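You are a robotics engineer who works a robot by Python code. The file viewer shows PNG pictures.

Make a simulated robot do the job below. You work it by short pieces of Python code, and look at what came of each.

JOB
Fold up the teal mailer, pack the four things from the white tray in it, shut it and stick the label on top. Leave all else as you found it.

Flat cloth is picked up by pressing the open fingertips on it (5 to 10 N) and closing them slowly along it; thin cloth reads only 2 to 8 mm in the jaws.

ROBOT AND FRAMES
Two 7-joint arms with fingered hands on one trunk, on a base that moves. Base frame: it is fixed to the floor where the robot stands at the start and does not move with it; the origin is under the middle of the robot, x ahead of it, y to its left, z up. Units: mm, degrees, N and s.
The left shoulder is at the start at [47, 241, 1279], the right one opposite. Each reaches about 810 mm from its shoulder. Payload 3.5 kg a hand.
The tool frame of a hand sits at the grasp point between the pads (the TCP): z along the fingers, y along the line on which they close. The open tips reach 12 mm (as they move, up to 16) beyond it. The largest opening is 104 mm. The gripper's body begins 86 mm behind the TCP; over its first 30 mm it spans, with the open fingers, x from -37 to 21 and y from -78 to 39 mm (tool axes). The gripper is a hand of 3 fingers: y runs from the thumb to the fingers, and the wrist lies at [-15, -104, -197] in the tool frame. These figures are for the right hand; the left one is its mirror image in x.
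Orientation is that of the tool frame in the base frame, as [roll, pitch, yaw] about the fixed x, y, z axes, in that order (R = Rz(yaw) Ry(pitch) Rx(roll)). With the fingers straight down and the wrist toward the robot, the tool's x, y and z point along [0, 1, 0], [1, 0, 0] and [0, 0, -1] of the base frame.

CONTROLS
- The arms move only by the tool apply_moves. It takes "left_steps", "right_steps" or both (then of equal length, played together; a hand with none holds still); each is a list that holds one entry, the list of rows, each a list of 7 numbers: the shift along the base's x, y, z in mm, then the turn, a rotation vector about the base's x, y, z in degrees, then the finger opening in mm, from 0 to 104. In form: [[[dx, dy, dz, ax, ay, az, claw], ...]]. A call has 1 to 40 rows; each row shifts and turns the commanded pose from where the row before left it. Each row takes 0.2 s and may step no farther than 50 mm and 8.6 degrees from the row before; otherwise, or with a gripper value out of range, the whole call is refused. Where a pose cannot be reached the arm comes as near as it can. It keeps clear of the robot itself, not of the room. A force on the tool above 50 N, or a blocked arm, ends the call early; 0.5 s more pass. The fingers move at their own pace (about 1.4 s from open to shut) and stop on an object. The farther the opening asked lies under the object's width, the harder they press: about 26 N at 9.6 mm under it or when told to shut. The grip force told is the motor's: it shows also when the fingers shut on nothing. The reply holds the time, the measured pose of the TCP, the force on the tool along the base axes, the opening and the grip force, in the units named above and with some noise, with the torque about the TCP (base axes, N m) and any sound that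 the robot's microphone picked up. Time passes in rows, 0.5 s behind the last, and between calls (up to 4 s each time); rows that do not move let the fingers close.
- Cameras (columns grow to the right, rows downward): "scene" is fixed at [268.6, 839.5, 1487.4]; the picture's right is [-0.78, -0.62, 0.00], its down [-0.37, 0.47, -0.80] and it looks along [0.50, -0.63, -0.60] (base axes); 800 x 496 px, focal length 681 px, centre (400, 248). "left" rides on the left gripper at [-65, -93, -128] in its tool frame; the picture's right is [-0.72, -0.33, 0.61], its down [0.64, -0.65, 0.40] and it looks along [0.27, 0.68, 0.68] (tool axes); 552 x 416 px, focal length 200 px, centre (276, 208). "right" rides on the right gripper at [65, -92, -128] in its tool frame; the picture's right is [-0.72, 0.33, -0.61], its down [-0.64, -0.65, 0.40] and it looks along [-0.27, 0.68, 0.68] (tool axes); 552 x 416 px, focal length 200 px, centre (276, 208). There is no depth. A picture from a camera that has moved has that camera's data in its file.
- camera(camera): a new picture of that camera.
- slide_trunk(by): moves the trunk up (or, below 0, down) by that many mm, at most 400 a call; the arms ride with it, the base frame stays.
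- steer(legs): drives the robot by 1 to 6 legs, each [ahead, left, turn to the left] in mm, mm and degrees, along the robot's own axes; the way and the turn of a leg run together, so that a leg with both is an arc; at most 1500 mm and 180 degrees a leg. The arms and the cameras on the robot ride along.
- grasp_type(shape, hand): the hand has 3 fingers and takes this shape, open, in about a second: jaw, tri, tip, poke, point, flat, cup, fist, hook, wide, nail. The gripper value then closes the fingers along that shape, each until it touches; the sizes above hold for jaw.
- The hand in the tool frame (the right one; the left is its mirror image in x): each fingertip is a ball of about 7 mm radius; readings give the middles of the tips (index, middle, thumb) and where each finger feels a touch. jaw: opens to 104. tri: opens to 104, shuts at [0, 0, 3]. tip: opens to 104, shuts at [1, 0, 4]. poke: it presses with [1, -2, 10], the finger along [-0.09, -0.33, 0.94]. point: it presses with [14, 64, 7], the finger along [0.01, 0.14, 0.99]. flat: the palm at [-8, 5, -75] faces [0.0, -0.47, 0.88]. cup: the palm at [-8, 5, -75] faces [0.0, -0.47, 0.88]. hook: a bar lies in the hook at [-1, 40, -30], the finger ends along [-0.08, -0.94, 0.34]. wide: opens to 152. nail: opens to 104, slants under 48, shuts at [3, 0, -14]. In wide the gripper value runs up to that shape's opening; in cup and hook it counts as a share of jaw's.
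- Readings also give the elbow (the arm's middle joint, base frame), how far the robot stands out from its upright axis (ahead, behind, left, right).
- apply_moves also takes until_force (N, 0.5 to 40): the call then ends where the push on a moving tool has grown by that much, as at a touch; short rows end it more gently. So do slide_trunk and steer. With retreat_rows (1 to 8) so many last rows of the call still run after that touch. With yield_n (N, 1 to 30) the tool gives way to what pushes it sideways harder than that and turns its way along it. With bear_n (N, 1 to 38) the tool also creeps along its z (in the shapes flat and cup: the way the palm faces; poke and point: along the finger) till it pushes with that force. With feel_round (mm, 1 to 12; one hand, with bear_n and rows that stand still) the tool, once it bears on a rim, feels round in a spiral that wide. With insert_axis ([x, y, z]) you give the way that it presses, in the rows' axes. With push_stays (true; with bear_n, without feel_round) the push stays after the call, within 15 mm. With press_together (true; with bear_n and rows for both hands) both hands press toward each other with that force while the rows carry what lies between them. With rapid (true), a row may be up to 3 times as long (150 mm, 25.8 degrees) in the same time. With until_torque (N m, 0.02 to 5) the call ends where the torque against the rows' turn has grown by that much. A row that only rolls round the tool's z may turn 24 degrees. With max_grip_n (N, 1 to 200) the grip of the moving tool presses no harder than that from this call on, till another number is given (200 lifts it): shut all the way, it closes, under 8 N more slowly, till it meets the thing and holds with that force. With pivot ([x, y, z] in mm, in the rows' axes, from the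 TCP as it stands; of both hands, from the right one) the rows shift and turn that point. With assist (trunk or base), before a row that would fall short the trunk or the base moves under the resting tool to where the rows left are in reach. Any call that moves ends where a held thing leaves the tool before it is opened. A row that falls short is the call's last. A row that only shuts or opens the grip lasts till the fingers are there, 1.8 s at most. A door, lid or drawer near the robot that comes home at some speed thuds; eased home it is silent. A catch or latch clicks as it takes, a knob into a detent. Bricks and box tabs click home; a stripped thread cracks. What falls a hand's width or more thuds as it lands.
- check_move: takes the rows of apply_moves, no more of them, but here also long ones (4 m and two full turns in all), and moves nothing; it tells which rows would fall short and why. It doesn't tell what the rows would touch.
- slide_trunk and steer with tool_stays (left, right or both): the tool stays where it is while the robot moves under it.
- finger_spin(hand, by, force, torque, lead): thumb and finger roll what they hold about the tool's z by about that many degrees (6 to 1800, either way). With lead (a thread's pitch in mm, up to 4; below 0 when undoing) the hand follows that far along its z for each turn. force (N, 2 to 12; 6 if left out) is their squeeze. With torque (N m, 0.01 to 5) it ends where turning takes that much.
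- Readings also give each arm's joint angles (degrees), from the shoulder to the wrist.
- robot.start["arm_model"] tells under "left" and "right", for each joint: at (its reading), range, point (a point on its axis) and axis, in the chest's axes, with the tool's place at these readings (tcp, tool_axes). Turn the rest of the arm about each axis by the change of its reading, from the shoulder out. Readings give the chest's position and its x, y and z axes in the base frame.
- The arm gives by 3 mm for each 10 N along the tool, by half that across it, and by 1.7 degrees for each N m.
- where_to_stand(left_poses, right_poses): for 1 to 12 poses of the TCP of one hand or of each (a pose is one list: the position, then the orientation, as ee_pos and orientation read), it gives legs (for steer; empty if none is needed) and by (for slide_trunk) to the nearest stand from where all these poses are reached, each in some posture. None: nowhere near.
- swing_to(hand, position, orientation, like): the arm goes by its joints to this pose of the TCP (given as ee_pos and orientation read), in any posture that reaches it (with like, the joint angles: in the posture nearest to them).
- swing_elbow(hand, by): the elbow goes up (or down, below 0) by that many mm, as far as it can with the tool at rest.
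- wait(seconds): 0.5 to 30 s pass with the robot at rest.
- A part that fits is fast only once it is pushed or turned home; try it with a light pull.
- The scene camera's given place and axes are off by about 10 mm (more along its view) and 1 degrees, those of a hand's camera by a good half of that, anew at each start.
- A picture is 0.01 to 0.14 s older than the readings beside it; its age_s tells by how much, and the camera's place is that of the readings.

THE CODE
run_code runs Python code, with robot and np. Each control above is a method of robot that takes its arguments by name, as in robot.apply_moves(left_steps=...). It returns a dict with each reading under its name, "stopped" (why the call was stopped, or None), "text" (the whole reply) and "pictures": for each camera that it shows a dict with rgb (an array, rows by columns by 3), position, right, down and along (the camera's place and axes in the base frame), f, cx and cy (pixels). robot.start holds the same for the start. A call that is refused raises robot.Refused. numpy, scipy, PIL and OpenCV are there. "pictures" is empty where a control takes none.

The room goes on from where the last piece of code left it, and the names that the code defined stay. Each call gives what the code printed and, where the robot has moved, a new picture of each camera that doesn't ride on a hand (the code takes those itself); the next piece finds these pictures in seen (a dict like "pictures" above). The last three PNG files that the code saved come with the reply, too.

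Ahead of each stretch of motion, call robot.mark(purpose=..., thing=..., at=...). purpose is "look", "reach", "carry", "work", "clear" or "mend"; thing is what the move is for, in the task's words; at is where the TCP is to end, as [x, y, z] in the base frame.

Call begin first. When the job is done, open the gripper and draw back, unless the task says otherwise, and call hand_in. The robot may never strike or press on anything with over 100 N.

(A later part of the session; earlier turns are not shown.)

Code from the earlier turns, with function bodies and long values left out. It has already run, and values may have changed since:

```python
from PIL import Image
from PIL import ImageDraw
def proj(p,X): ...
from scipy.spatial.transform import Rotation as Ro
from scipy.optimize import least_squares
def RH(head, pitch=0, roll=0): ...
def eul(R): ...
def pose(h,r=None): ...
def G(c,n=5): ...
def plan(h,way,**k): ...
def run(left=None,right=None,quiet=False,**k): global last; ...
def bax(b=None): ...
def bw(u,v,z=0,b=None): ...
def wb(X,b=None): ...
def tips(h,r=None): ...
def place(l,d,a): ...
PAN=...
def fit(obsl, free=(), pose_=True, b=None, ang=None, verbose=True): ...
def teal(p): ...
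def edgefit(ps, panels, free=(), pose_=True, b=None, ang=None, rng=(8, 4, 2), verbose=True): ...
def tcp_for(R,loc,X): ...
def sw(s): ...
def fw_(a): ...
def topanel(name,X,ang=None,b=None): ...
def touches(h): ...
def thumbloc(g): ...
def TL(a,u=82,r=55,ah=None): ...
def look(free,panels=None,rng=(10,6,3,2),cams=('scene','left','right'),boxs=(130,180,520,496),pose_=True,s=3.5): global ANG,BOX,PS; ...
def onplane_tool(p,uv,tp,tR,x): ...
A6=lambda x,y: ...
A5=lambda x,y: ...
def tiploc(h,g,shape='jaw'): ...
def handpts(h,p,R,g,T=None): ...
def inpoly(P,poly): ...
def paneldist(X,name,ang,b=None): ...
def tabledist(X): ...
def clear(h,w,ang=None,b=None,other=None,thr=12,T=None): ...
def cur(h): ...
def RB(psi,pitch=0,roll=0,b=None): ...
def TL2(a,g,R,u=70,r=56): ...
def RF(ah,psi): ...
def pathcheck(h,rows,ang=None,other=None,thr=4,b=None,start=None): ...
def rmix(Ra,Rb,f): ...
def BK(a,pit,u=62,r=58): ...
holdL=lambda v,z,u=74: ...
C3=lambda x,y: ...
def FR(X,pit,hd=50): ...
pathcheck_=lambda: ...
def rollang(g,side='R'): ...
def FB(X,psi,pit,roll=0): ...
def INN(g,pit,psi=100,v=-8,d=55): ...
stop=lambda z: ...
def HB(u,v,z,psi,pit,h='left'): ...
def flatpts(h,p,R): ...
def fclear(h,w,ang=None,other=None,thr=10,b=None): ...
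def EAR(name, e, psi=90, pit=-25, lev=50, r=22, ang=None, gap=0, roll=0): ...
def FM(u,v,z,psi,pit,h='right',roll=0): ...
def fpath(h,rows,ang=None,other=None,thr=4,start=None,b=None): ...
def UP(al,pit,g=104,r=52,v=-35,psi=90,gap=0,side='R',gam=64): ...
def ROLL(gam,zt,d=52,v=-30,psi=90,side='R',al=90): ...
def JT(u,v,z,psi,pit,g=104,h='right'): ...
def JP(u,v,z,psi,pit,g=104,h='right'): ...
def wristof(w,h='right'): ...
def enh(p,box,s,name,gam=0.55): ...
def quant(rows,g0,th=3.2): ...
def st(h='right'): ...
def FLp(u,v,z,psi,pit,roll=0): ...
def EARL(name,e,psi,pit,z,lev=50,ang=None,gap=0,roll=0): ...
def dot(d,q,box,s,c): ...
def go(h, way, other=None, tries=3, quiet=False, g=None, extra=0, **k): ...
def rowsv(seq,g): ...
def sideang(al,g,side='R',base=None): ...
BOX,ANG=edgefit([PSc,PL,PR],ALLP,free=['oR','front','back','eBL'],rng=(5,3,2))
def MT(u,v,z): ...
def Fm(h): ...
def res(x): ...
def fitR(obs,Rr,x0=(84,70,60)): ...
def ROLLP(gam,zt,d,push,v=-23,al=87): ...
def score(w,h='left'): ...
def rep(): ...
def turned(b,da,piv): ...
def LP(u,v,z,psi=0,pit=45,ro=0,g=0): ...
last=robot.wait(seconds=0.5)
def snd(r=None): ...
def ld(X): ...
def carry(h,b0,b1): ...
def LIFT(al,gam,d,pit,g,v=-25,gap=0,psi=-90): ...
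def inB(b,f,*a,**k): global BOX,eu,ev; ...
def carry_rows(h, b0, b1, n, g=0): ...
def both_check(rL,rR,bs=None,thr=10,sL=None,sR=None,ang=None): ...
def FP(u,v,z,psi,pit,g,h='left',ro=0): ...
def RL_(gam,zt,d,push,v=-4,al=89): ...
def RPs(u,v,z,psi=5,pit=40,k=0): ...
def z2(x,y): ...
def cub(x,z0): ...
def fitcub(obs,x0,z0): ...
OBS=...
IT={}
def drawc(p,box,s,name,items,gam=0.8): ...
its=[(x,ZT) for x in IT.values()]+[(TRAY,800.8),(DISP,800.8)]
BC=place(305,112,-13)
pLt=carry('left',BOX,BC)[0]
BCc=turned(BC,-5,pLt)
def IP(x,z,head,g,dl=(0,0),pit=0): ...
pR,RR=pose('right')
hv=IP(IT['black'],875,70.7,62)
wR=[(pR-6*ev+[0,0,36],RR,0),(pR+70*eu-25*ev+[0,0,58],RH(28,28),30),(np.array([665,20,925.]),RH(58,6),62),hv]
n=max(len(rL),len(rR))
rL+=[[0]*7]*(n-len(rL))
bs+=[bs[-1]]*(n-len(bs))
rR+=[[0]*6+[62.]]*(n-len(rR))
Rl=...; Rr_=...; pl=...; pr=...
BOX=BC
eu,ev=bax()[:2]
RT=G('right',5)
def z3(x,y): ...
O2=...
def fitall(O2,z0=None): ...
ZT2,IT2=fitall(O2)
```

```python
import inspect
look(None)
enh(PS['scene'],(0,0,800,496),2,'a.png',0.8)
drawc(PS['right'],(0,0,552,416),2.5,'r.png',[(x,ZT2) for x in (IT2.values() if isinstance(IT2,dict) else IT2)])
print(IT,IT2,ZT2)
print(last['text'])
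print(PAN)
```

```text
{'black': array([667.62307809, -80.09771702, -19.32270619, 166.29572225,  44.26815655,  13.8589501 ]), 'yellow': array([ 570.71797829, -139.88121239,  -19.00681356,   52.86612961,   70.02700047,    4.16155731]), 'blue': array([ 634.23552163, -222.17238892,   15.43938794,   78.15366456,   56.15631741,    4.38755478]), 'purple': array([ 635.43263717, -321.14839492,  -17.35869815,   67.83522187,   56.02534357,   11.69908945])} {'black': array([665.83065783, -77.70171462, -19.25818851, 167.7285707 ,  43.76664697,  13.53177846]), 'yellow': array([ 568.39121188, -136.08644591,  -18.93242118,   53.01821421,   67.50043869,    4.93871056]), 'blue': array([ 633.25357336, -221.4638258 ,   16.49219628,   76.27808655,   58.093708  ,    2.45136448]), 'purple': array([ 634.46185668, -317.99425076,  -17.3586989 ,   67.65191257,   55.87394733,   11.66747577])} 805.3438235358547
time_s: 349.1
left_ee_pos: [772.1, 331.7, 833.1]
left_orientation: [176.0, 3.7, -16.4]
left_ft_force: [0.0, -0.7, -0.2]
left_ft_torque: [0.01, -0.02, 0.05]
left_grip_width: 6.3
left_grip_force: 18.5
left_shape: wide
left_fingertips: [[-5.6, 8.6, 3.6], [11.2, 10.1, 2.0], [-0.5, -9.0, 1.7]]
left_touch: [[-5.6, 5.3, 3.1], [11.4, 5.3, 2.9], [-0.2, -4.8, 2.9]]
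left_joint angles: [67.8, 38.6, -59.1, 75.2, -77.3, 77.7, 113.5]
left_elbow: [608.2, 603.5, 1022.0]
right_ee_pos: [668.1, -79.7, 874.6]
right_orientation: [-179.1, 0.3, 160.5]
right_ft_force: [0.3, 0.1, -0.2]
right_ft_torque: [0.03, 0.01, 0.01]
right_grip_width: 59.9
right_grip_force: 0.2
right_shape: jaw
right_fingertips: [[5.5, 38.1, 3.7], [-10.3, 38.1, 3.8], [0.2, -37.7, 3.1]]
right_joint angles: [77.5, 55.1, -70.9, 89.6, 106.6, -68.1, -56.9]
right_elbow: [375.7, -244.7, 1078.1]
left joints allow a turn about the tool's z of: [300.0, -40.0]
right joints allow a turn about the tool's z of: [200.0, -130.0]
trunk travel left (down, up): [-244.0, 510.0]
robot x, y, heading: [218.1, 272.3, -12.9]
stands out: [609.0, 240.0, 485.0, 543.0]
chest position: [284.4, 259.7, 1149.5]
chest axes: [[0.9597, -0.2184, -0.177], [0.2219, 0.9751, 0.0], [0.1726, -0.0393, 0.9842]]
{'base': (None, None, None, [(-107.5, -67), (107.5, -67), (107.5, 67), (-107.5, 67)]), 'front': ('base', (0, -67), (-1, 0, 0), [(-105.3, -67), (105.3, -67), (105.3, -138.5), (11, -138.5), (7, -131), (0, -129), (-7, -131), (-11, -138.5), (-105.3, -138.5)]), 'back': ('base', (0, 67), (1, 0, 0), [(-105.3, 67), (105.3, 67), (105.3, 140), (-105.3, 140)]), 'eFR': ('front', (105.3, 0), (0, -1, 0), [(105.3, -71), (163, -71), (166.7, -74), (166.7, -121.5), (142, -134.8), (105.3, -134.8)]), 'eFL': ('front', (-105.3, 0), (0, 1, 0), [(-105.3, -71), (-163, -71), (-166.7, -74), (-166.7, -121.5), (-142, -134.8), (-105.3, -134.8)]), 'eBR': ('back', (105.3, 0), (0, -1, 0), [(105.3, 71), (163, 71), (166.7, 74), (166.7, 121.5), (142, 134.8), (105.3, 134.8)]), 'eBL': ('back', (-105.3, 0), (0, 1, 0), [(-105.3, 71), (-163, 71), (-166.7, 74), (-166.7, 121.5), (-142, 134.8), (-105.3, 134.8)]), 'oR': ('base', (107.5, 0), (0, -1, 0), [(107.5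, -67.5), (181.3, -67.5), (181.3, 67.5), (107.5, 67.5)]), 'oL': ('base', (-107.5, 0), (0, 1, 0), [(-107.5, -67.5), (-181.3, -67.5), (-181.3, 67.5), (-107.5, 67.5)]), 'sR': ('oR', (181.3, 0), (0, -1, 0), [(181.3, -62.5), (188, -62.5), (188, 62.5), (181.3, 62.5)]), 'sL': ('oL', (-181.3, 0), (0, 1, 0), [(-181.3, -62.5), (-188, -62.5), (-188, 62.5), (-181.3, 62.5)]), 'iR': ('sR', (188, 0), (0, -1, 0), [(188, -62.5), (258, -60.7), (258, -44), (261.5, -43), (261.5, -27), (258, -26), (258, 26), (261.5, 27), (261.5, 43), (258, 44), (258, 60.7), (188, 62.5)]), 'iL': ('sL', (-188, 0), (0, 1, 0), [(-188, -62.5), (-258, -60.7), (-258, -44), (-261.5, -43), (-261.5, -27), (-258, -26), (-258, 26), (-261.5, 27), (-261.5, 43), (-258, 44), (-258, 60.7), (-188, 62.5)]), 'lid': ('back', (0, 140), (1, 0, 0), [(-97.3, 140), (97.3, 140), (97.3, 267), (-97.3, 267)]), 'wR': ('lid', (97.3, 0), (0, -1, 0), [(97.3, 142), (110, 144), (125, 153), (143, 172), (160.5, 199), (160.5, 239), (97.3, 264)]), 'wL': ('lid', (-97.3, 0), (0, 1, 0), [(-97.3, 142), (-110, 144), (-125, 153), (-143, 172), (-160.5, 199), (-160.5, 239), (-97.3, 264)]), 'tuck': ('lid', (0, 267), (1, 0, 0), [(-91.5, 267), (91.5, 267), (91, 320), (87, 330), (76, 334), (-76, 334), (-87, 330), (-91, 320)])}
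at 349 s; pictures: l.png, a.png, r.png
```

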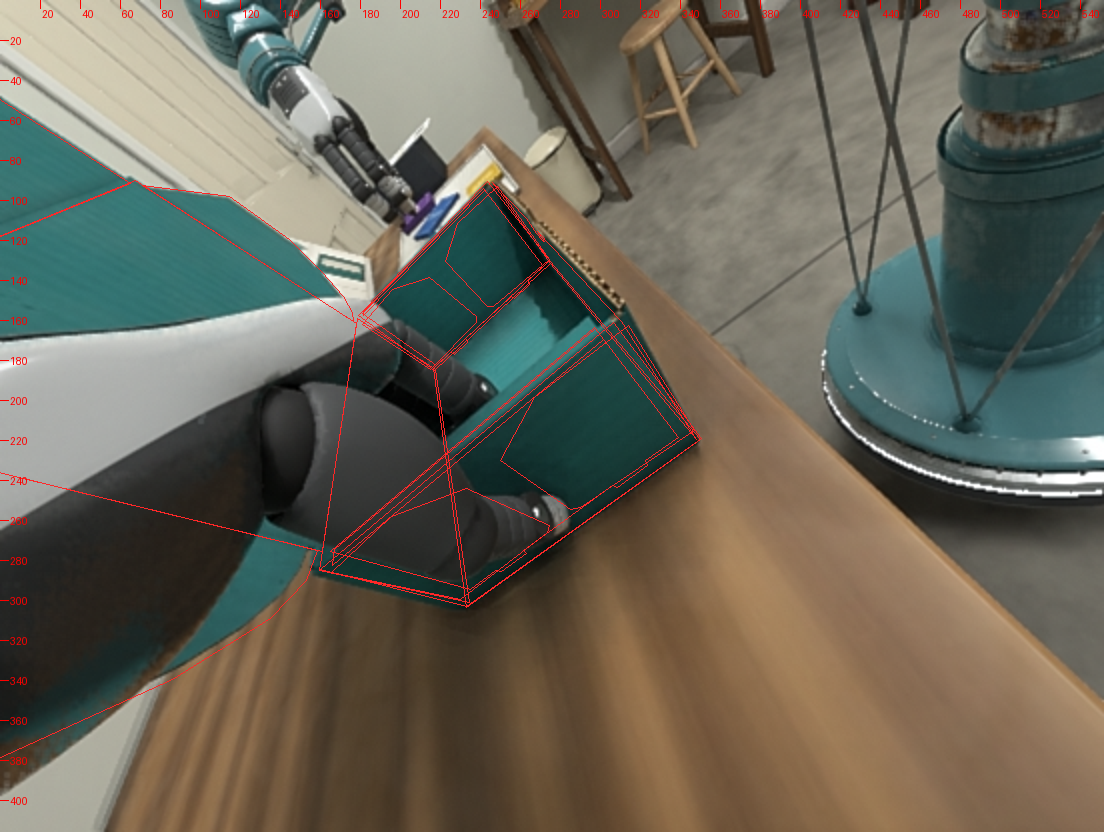

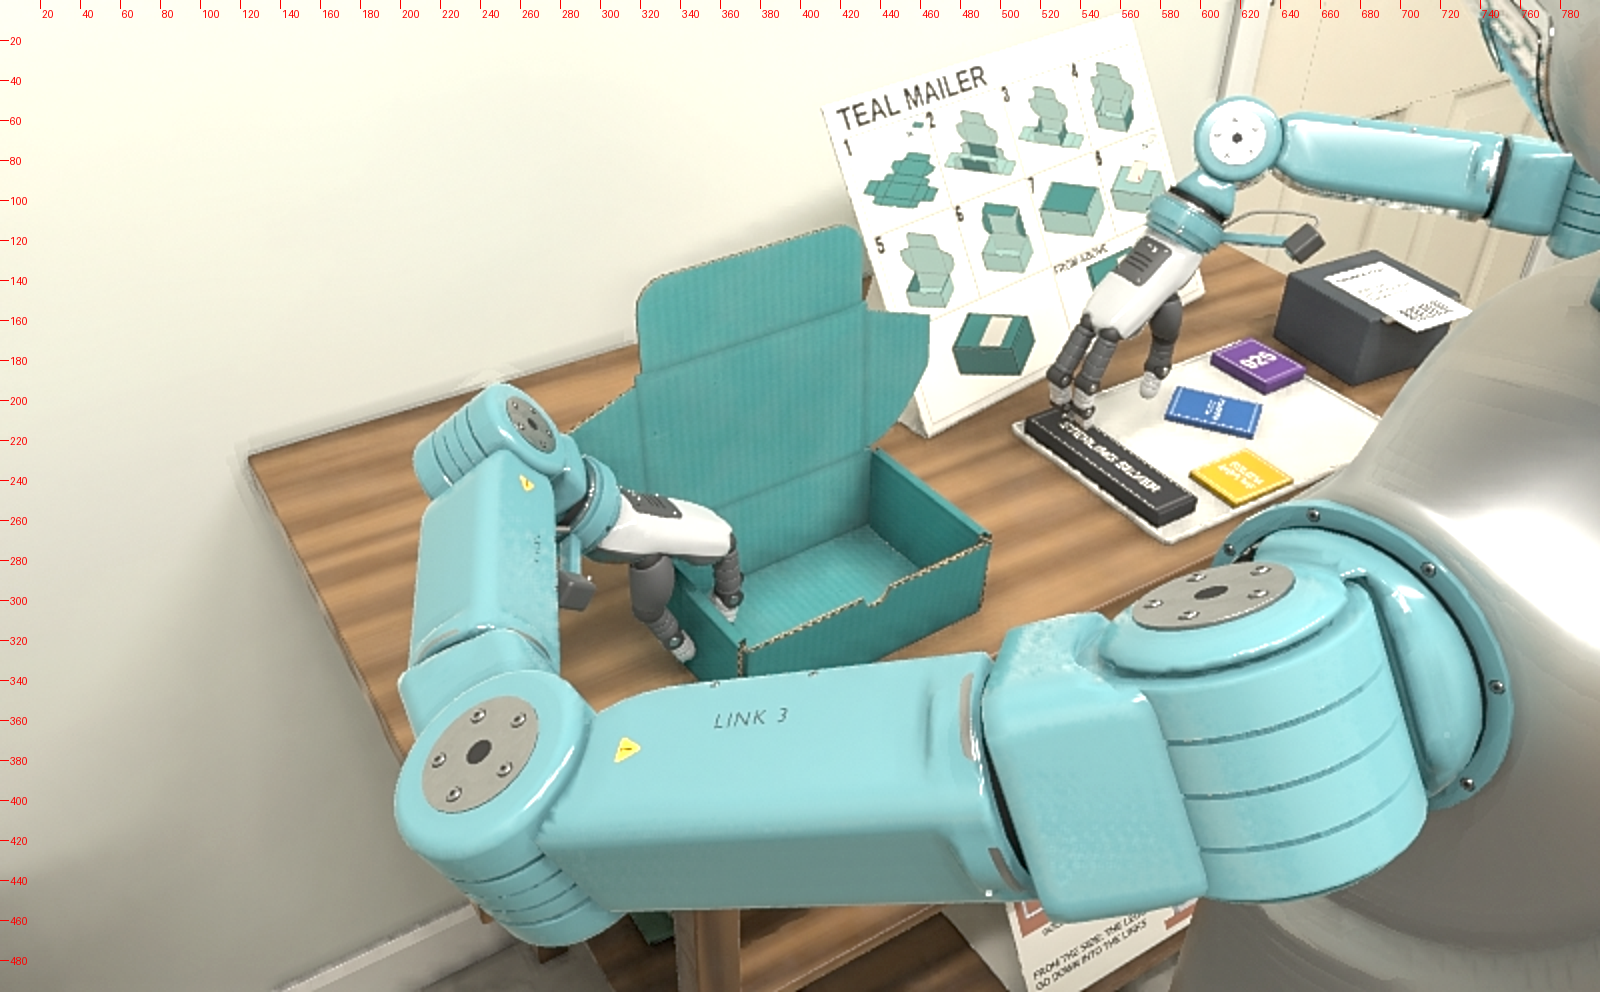

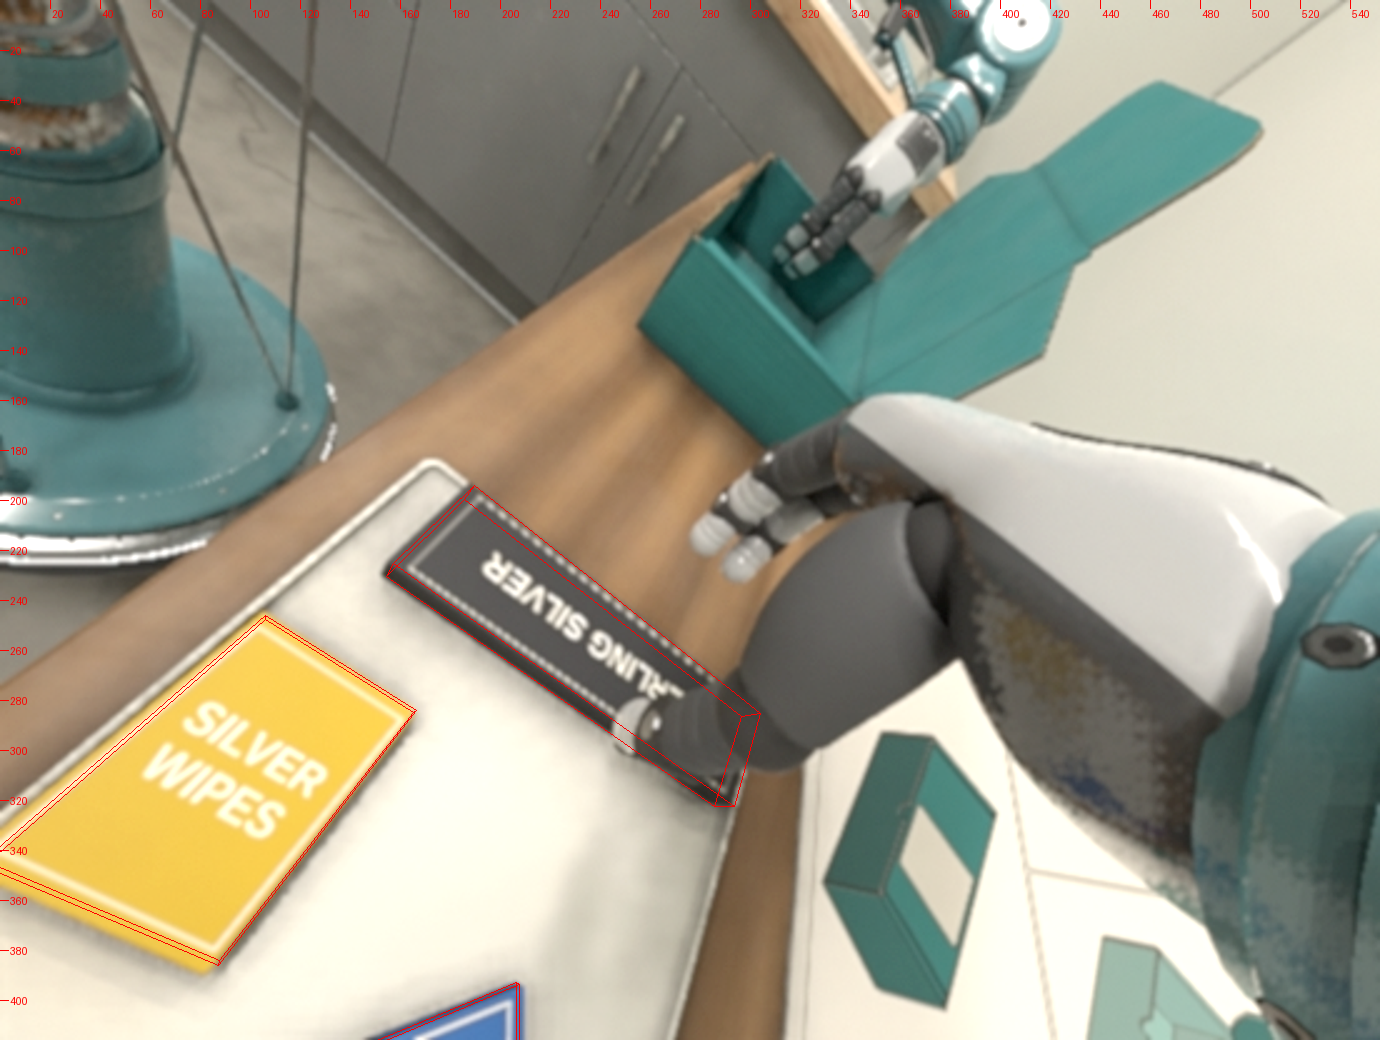

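```python
eu,ev=bax()[:2]
x=IT2['black']
w=IP(x,819.3,70.7,58,dl=(0.5,0))
rR=plan('right',[w],n=4);rR=[r[:6]+[58.] for r in rR]
rL=[[0]*6+[44.]]*4
print(robot.check_move(right_steps=[rR])['text'])
robot.mark(purpose='reach',thing='black case from the white tray',at=[float(v) for v in w[0]])
run(left=rL,right=rR,quiet=True);rep();st('right');st('left');print(pose('right')[0])
print(tips('right'))
```

```text
every row is in reach
right fingertips at the last pose, as now bent (base frame): [[674.0, -41.0, 815.0], [690.0, -47.0, 815.0], [655.0, -115.0, 816.0]]
['time_s: 350.4']
[array([284. ,   5.1,  11.5]), array([283.8,  22. ,  12. ]), array([356.9,   7.4,  12.9])] None grip 0.2 [[5.9, 35.0, 4.1], [-11.0, 36.0, 3.6], [0.2, -37.7, 3.1]] F [ 0.2 -0.6 -0.6]
[array([-77.7, -11.5,  27.9]), array([-77.8,   5.2,  27.3]), array([-134. ,   -4.8,   25.2])] None grip 0.0 [[-6.0, 27.5, 4.5], [10.7, 27.4, 4.0], [0.9, -28.8, 2.9]] F [-0.1 -0.5 -0.5]
[666.7 -79.7 819.1]
[[ 672.5162573   -44.70918599  814.80650655]
 [ 688.82109645  -49.26301732  815.33075903]
 [ 654.23665087 -115.29744462  816.19709369]]
at 350 s; pictures: scene
```

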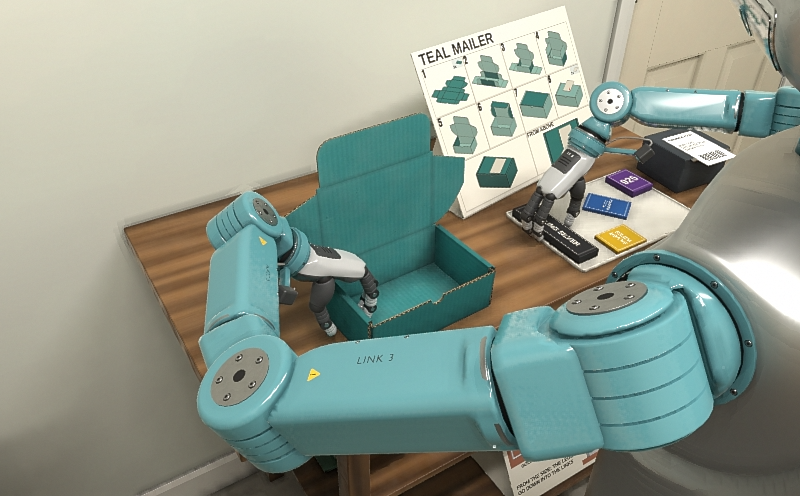

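```python
pl,Rl=pose('left');print(wb(pl))
wayL=[(pl+[0,0,40],Rl,44),(pl+[0,0,72]-8*eu,Rl,44),(bw(-200,-12,135),Rl,44)]
rL=plan('left',wayL,n=6)
pathcheck('left',rL,thr=8)
print(robot.check_move(left_steps=[rL])['text'])
rR=[[0]*6+[20.]]*6
robot.mark(purpose='reach',thing='black case from the white tray',at=[float(v) for v in pose('right')[0]])
run(left=rL,right=rR,quiet=True,max_grip_n=12);rep();st('right');print(last['right_grip_width'],last['right_touch'],pose('right')[0]);st('left')
p=G('right',2);enh(p,(100,130,400,400),4,'r.png',0.8)
```

```text
[-105.43012761   -5.36537685   30.1       ]
every row is in reach
left fingertips at the last pose, as now bent (base frame): [[778.0, 399.0, 936.0], [794.0, 394.0, 935.0], [800.0, 452.0, 933.0]]
['time_s: 352.1']
[array([291.7,   5.1,  10.2]), array([292.1,  22.3,  10.2]), array([346.8,   7.7,  11.3])] [[6.2, 22.2, 4.1], [-13.7, 22.6, 7.1], [0.9, -23.4, 3.4]] grip 11.8 [[5.5, 26.5, 4.5], [-11.7, 26.9, 4.5], [0.4, -28.4, 3.6]] F [-2.  -0.3 -0.1]
39.8 [[6.2, 22.2, 4.1], [-13.7, 22.6, 7.1], [0.9, -23.4, 3.4]] [667.  -78.9 818.1]
[array([-172.7,  -19.1,  132.6]), array([-173.6,   -1.9,  131.3]), array([-232.3,  -11.5,  129.8])] None grip 0.1 [[-6.6, 29.7, 4.5], [10.7, 28.7, 4.6], [1.0, -29.9, 2.7]] F [-0.6  0.8  0.6]
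at 352 s; pictures: scene, r.png
```

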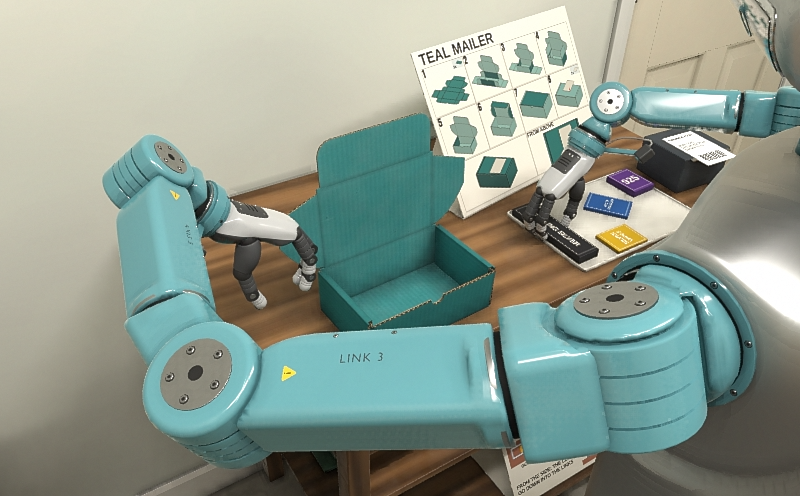

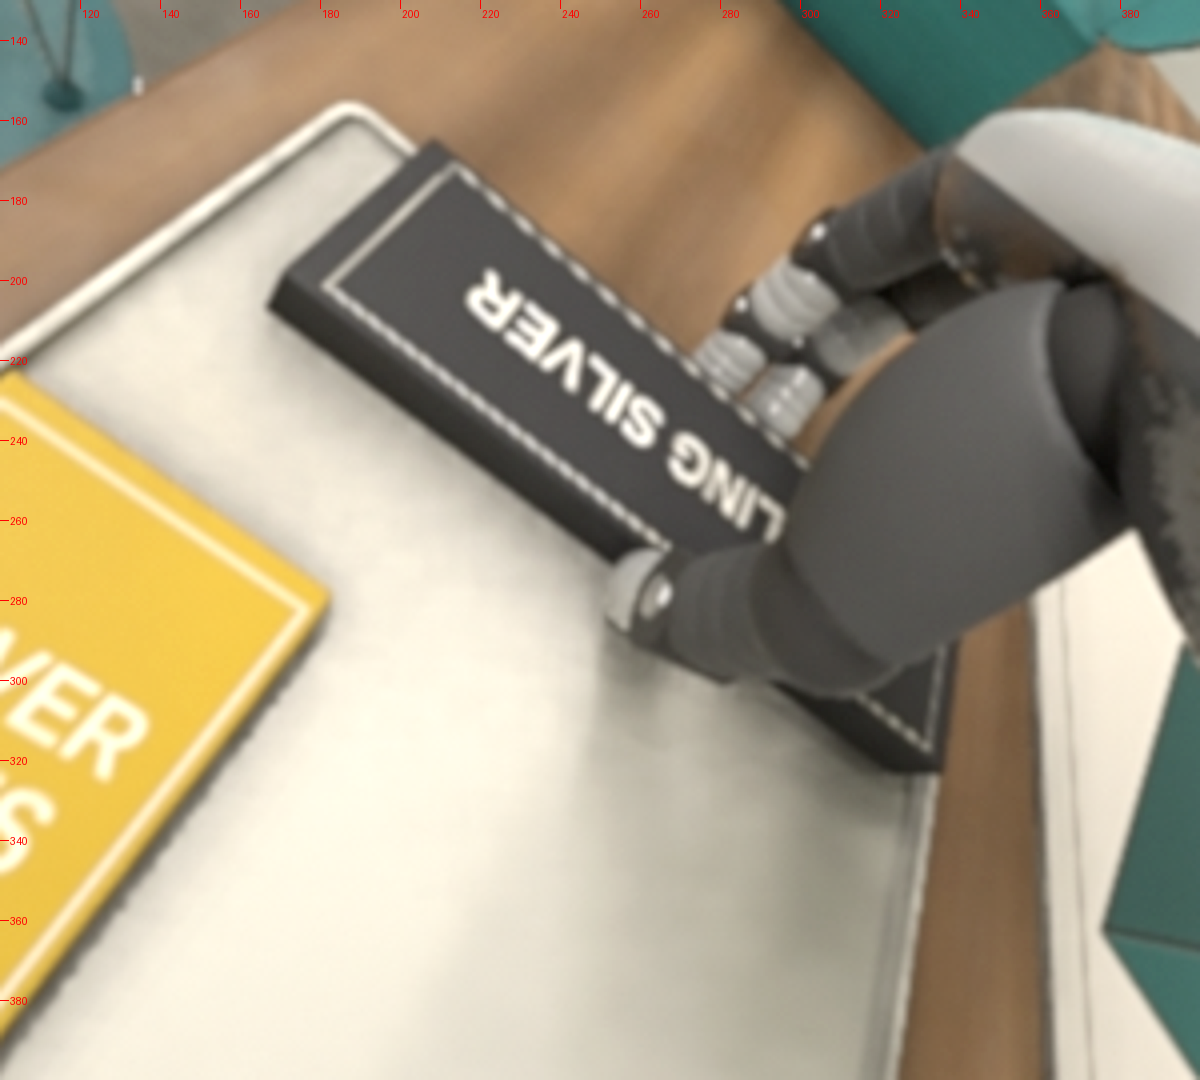

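```python
old=dict(BOX)
look(['back','front'],panels=['front','back','oR','oL','lid','wR','wL','tuck'],rng=(4,3,2))
eu,ev=bax()[:2];print(BOX,ANG['back'],ANG['front'],wb(old['c']))
def held(x,z0,h='right'):
    p,R=pose(h);C=cub(x,z0);P=[]
    ks=list(C)
    for a in ks:
        for b in ks:
            if sum(i!=j for i,j in zip(a,b))==1 and a<b:
                for f in np.linspace(0,1,12): P.append(C[a]*(1-f)+C[b]*f)
    return (np.array(P)-p)@R
def heldcheck(h,rows,H,thr=15,ang=None):
    p,R=pose(h)
    for i,r in enumerate(rows):
        p=p+np.array(r[:3]);R=Ro.from_rotvec(r[3:6],degrees=True).as_matrix()@R
        X=H@R.T+p;d={k:paneldist(X,k,ang or ANG).min() for k in PAN}
        s=' '.join(f'{k}:{v:.0f}' for k,v in d.items() if v<thr)
        if s: print('  row',i+1,'held',s)
HK=held(IT2['black'],ZT2);print(HK.min(0),HK.max(0))
p0,R0=pose('right');a=BOX['a']
way=[(p0+[0,0,45],RH(68),20),(bw(215,-8,112),RH(35),20),(bw(70,-8,116),RH(a+6),20),(bw(0,-5,100),RH(a),20)]
rR=plan('right',way,step=38);print(len(rR))
pathcheck('right',rR,thr=14,other=(*pose('left'),44));heldcheck('right',rR,HK)
print(robot.check_move(right_steps=[rR])['text'])
for z in (70,50,30,14): print(z,clear('right',(bw(0,-5,z),RH(a),42),thr=20),'|',clear('right',(bw(0,-5,z),RH(a),60),thr=20))
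```

```text
edgefit [747.3 232.  803.3] -16.57 {'back': np.float64(87.2), 'front': np.float64(87.2)} n [212, 221, 205] med 0.8
{'c': array([747.2957407, 232.015393 , 803.3      ]), 'a': np.float64(-16.56512615843405)} 87.2053633687359 87.24719884680889 [2.5436471  1.20835257 0.        ]
[-82.46751481 -21.51172644  -1.04489273] [85.47993689 23.07900927 13.01218558]
15
every row is in reach
right fingertips at the last pose, as now bent (base frame): [[769.0, 232.0, 901.0], [766.0, 215.0, 901.0], [716.0, 241.0, 901.0]]
70  | lid/index:17+indexP:17
50  | front/thumb:19 back/index:19+indexP:18 lid/index:16+indexP:16
30 base/index:20+middle:18 | base/index:20+middle:19 front/thumb:18+thumbP:18 back/index:15+indexP:15 lid/index:17+indexP:16
14 base/index:4+middle:2+thumb:4 front/thumb:18+thumbP:17 back/index:20+indexP:19 table/index:6+middle:5+thumb:7 | base/index:4+middle:3+thumb:5 front/thumb:16+thumbP:15 back/index:15+indexP:14+middleP:20 table/index:6+middle:5+thumb:7
at 352 s; pictures: scene, a.png, l.png, r.png
```

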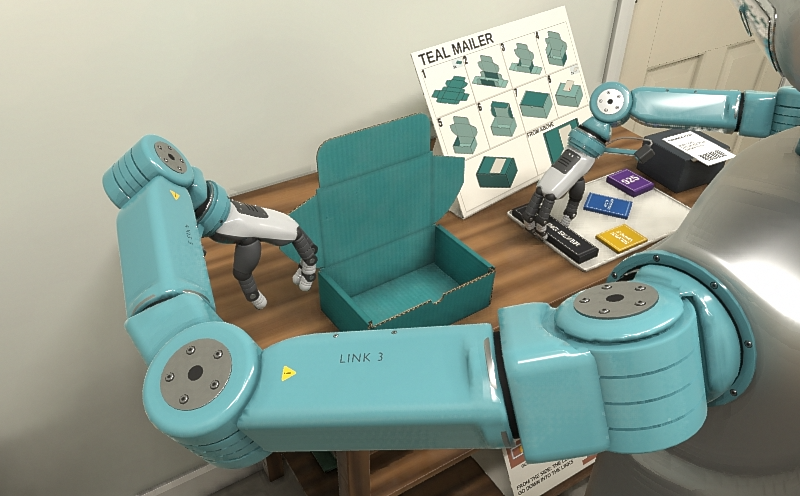

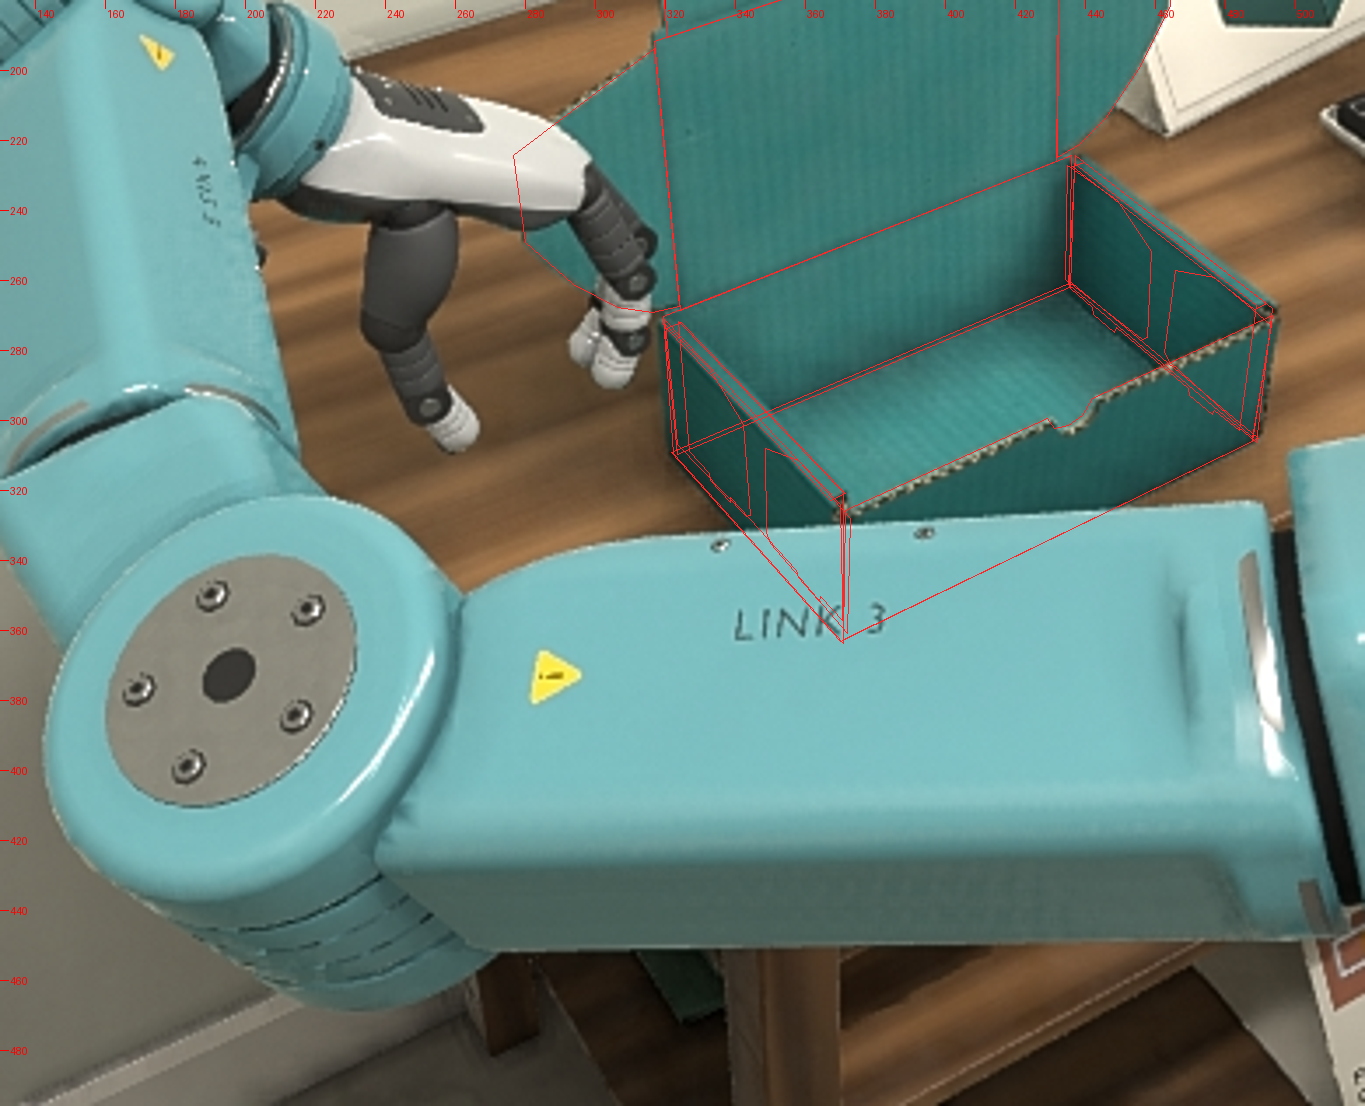

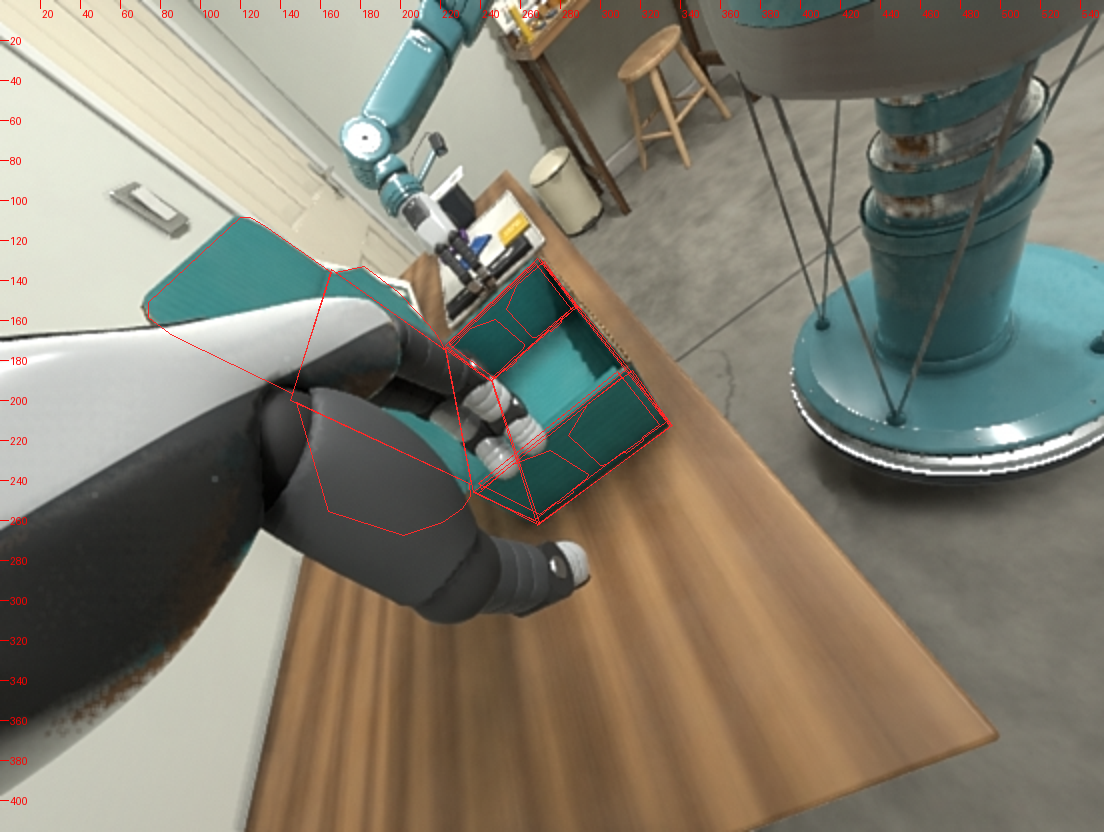

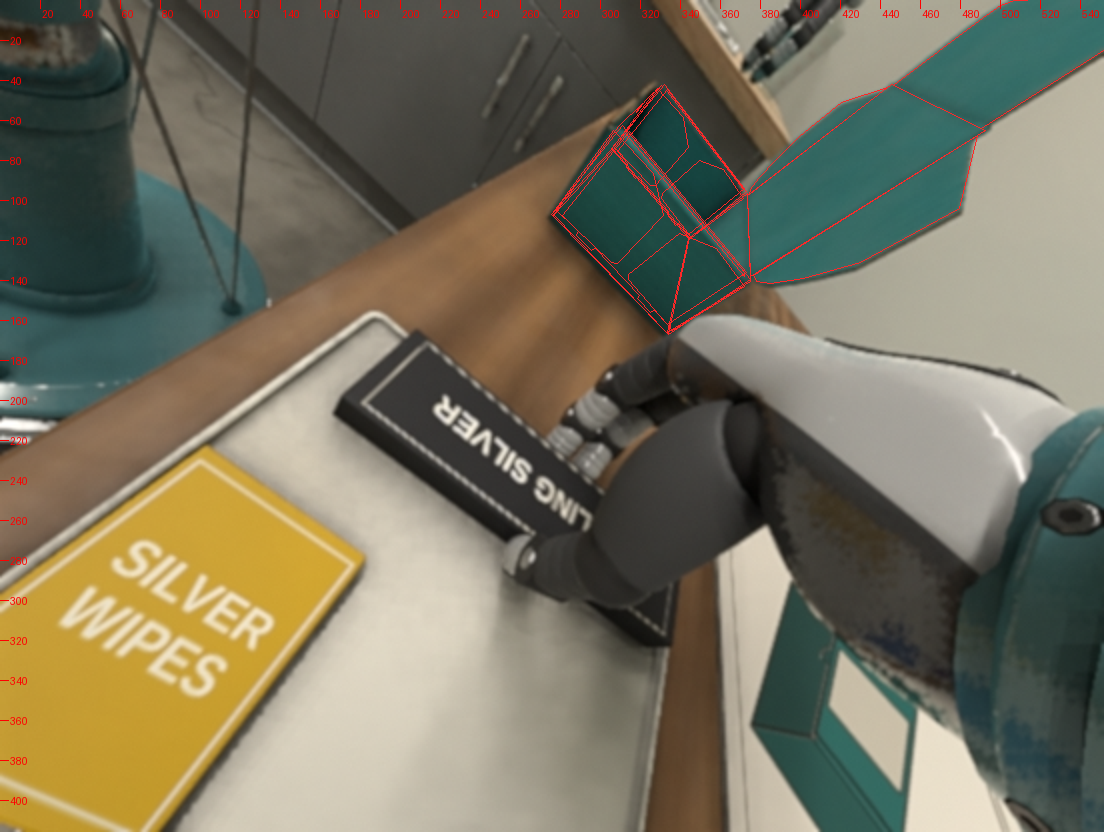

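```python
way[-1]=(bw(1.5,-3,98),RH(a),20)
rR=plan('right',way,step=38)
robot.mark(purpose='carry',thing='black case into the mailer',at=[float(v) for v in bw(1.5,-3,14)])
run(right=rR,quiet=True);rep();st('right');print(last['right_grip_width'],last['right_touch'],wb(pose('right')[0]))
def showheld(H,h='right',s=3.5,boxs=(280,150,540,370)):
    global PS
    PS={c:G(c,2) for c in ('scene','left','right')}
    p,R=pose(h);X=H@R.T+p
    for c,nm,bx,ss in (('scene','a.png',boxs,5),('left','l.png',(120,40,440,300),3.5),('right','r.png',(80,80,460,400),3)):
        enh(PS[c],bx,ss,nm,0.8);im=Image.open(nm);d=ImageDraw.Draw(im)
        for q in (proj(PS[c],X)-bx[:2])*ss: d.ellipse([q[0]-1.5,q[1]-1.5,q[0]+1.5,q[1]+1.5],fill='red')
        im.save(nm)
showheld(HK)
```

```text
['time_s: 355.7']
[array([-4.4, 24. , 94.7]), array([12.8, 24.3, 94.6]), array([  0.6, -31. ,  95.2])] [[6.4, 21.2, 4.1], [-11.0, 23.0, 4.2], [-0.9, -23.3, 2.1]] grip 12.2 [[5.5, 26.5, 4.5], [-11.7, 26.9, 4.5], [0.4, -28.4, 3.6]] F [-0.4  0.5 -0.8]
39.4 [[6.4, 21.2, 4.1], [-11.0, 23.0, 4.2], [-0.9, -23.3, 2.1]] [ 1.09938272 -2.58978694 99.        ]
at 356 s; pictures: scene, a.png, l.png, r.png
```

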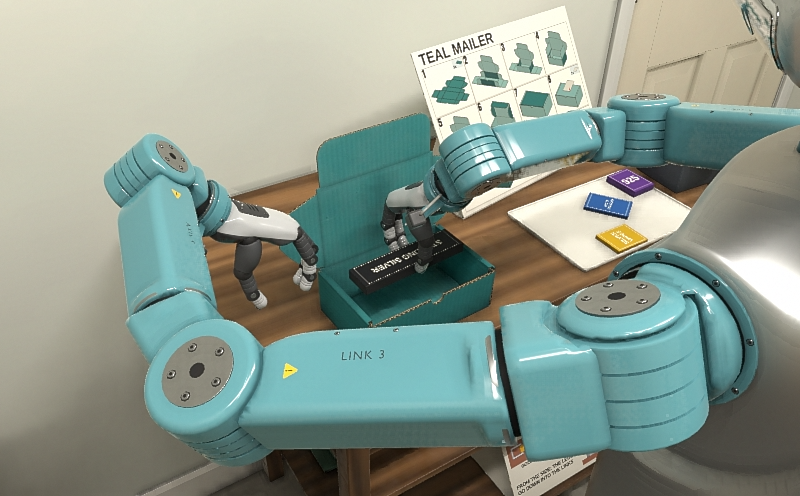

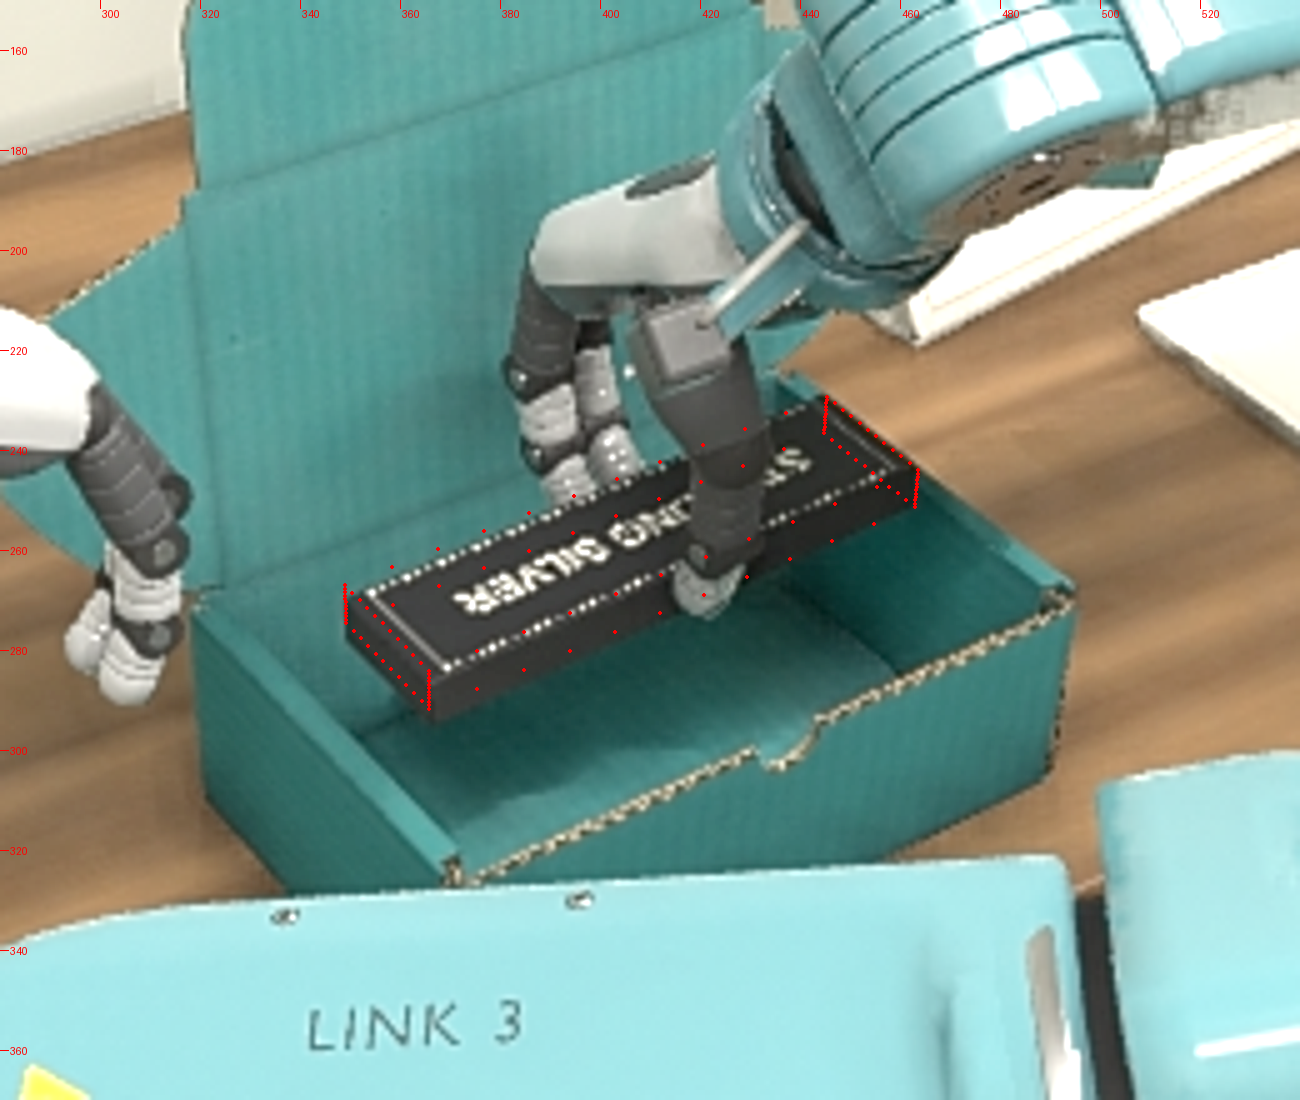

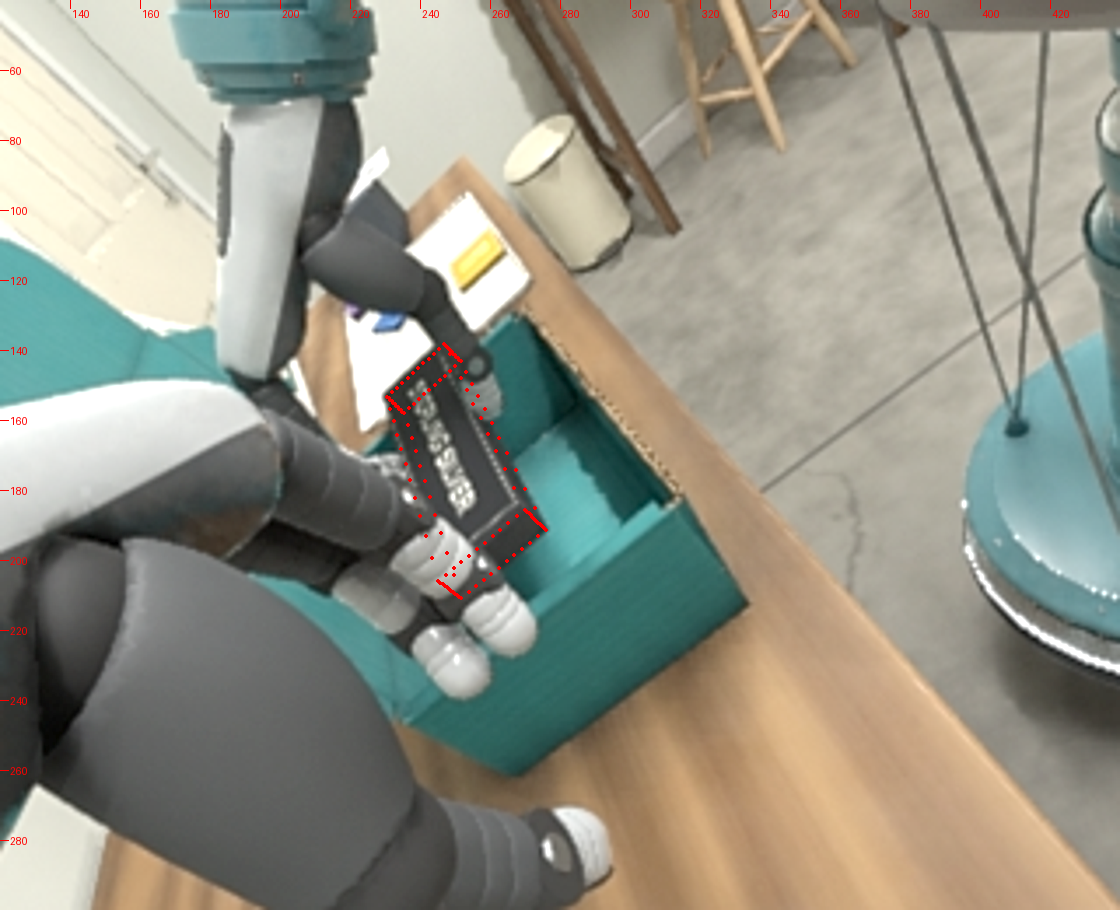

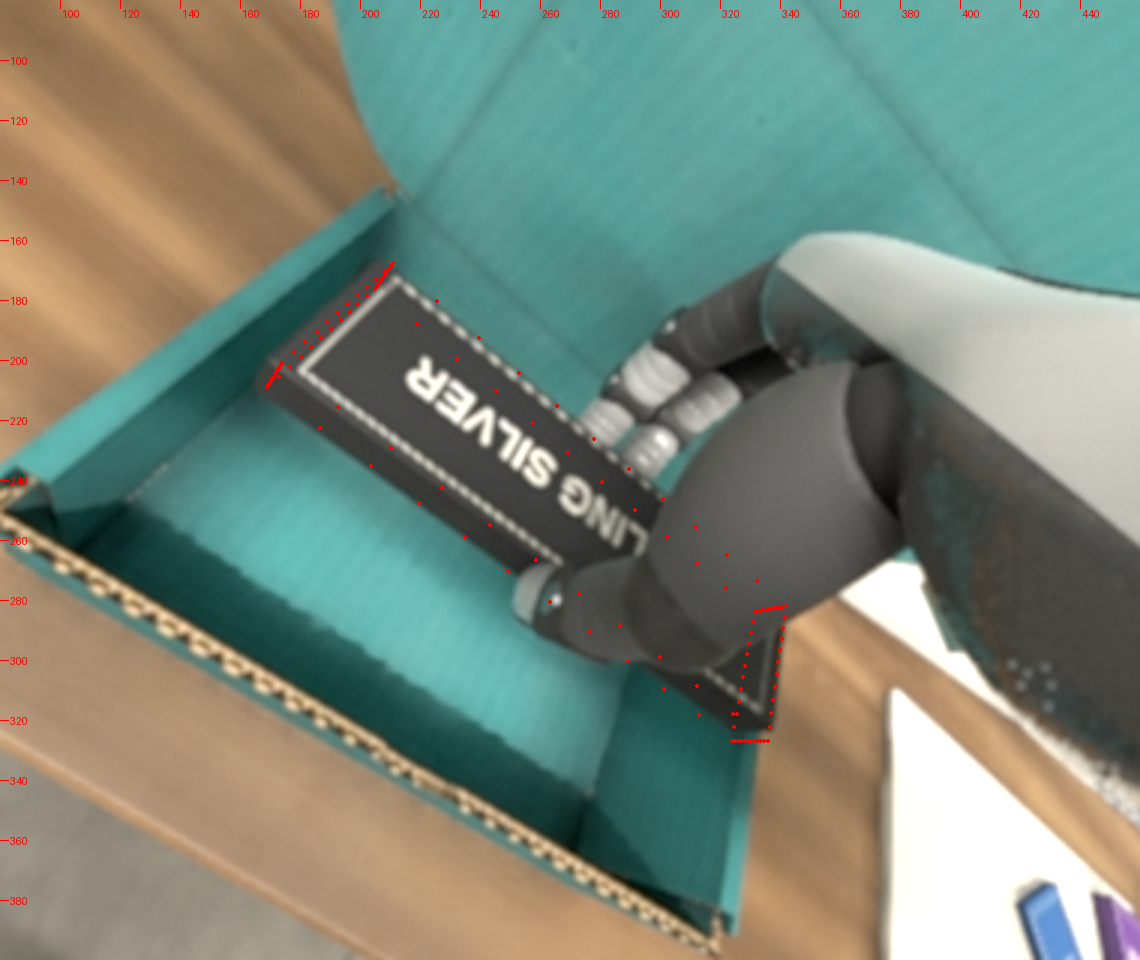

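```python
p,R=pose('right');dz=wb(p)[2]-13.3
f=np.array([0.3,0.32,0.22,0.11,0.05])
rR=[[float(eu[0]*1.5*k),float(eu[1]*1.5*k),float(-dz*k),0,0,0,20.] for k in f]
run(right=rR,quiet=True);rep();st('right');print(last['right_grip_width'],last['right_touch'],wb(pose('right')[0]))
showheld(HK)
```

```text
['time_s: 356.9']
[array([-3.1, 23.6, 10.4]), array([14.1, 24. , 10.3]), array([  3.3, -31.8,  11.7])] [[6.0, 21.9, 3.6], [-11.2, 21.8, 3.5], [-1.2, -23.0, 3.5]] grip 12.3 [[5.5, 26.5, 4.5], [-11.7, 26.9, 4.5], [-0.9, -28.9, 2.8]] F [ 0.6 -0.1  0.7]
39.2 [[6.0, 21.9, 3.6], [-11.2, 21.8, 3.5], [-1.2, -23.0, 3.5]] [ 2.44915178 -2.91860832 14.7       ]
at 357 s; pictures: scene, a.png, l.png, r.png
```

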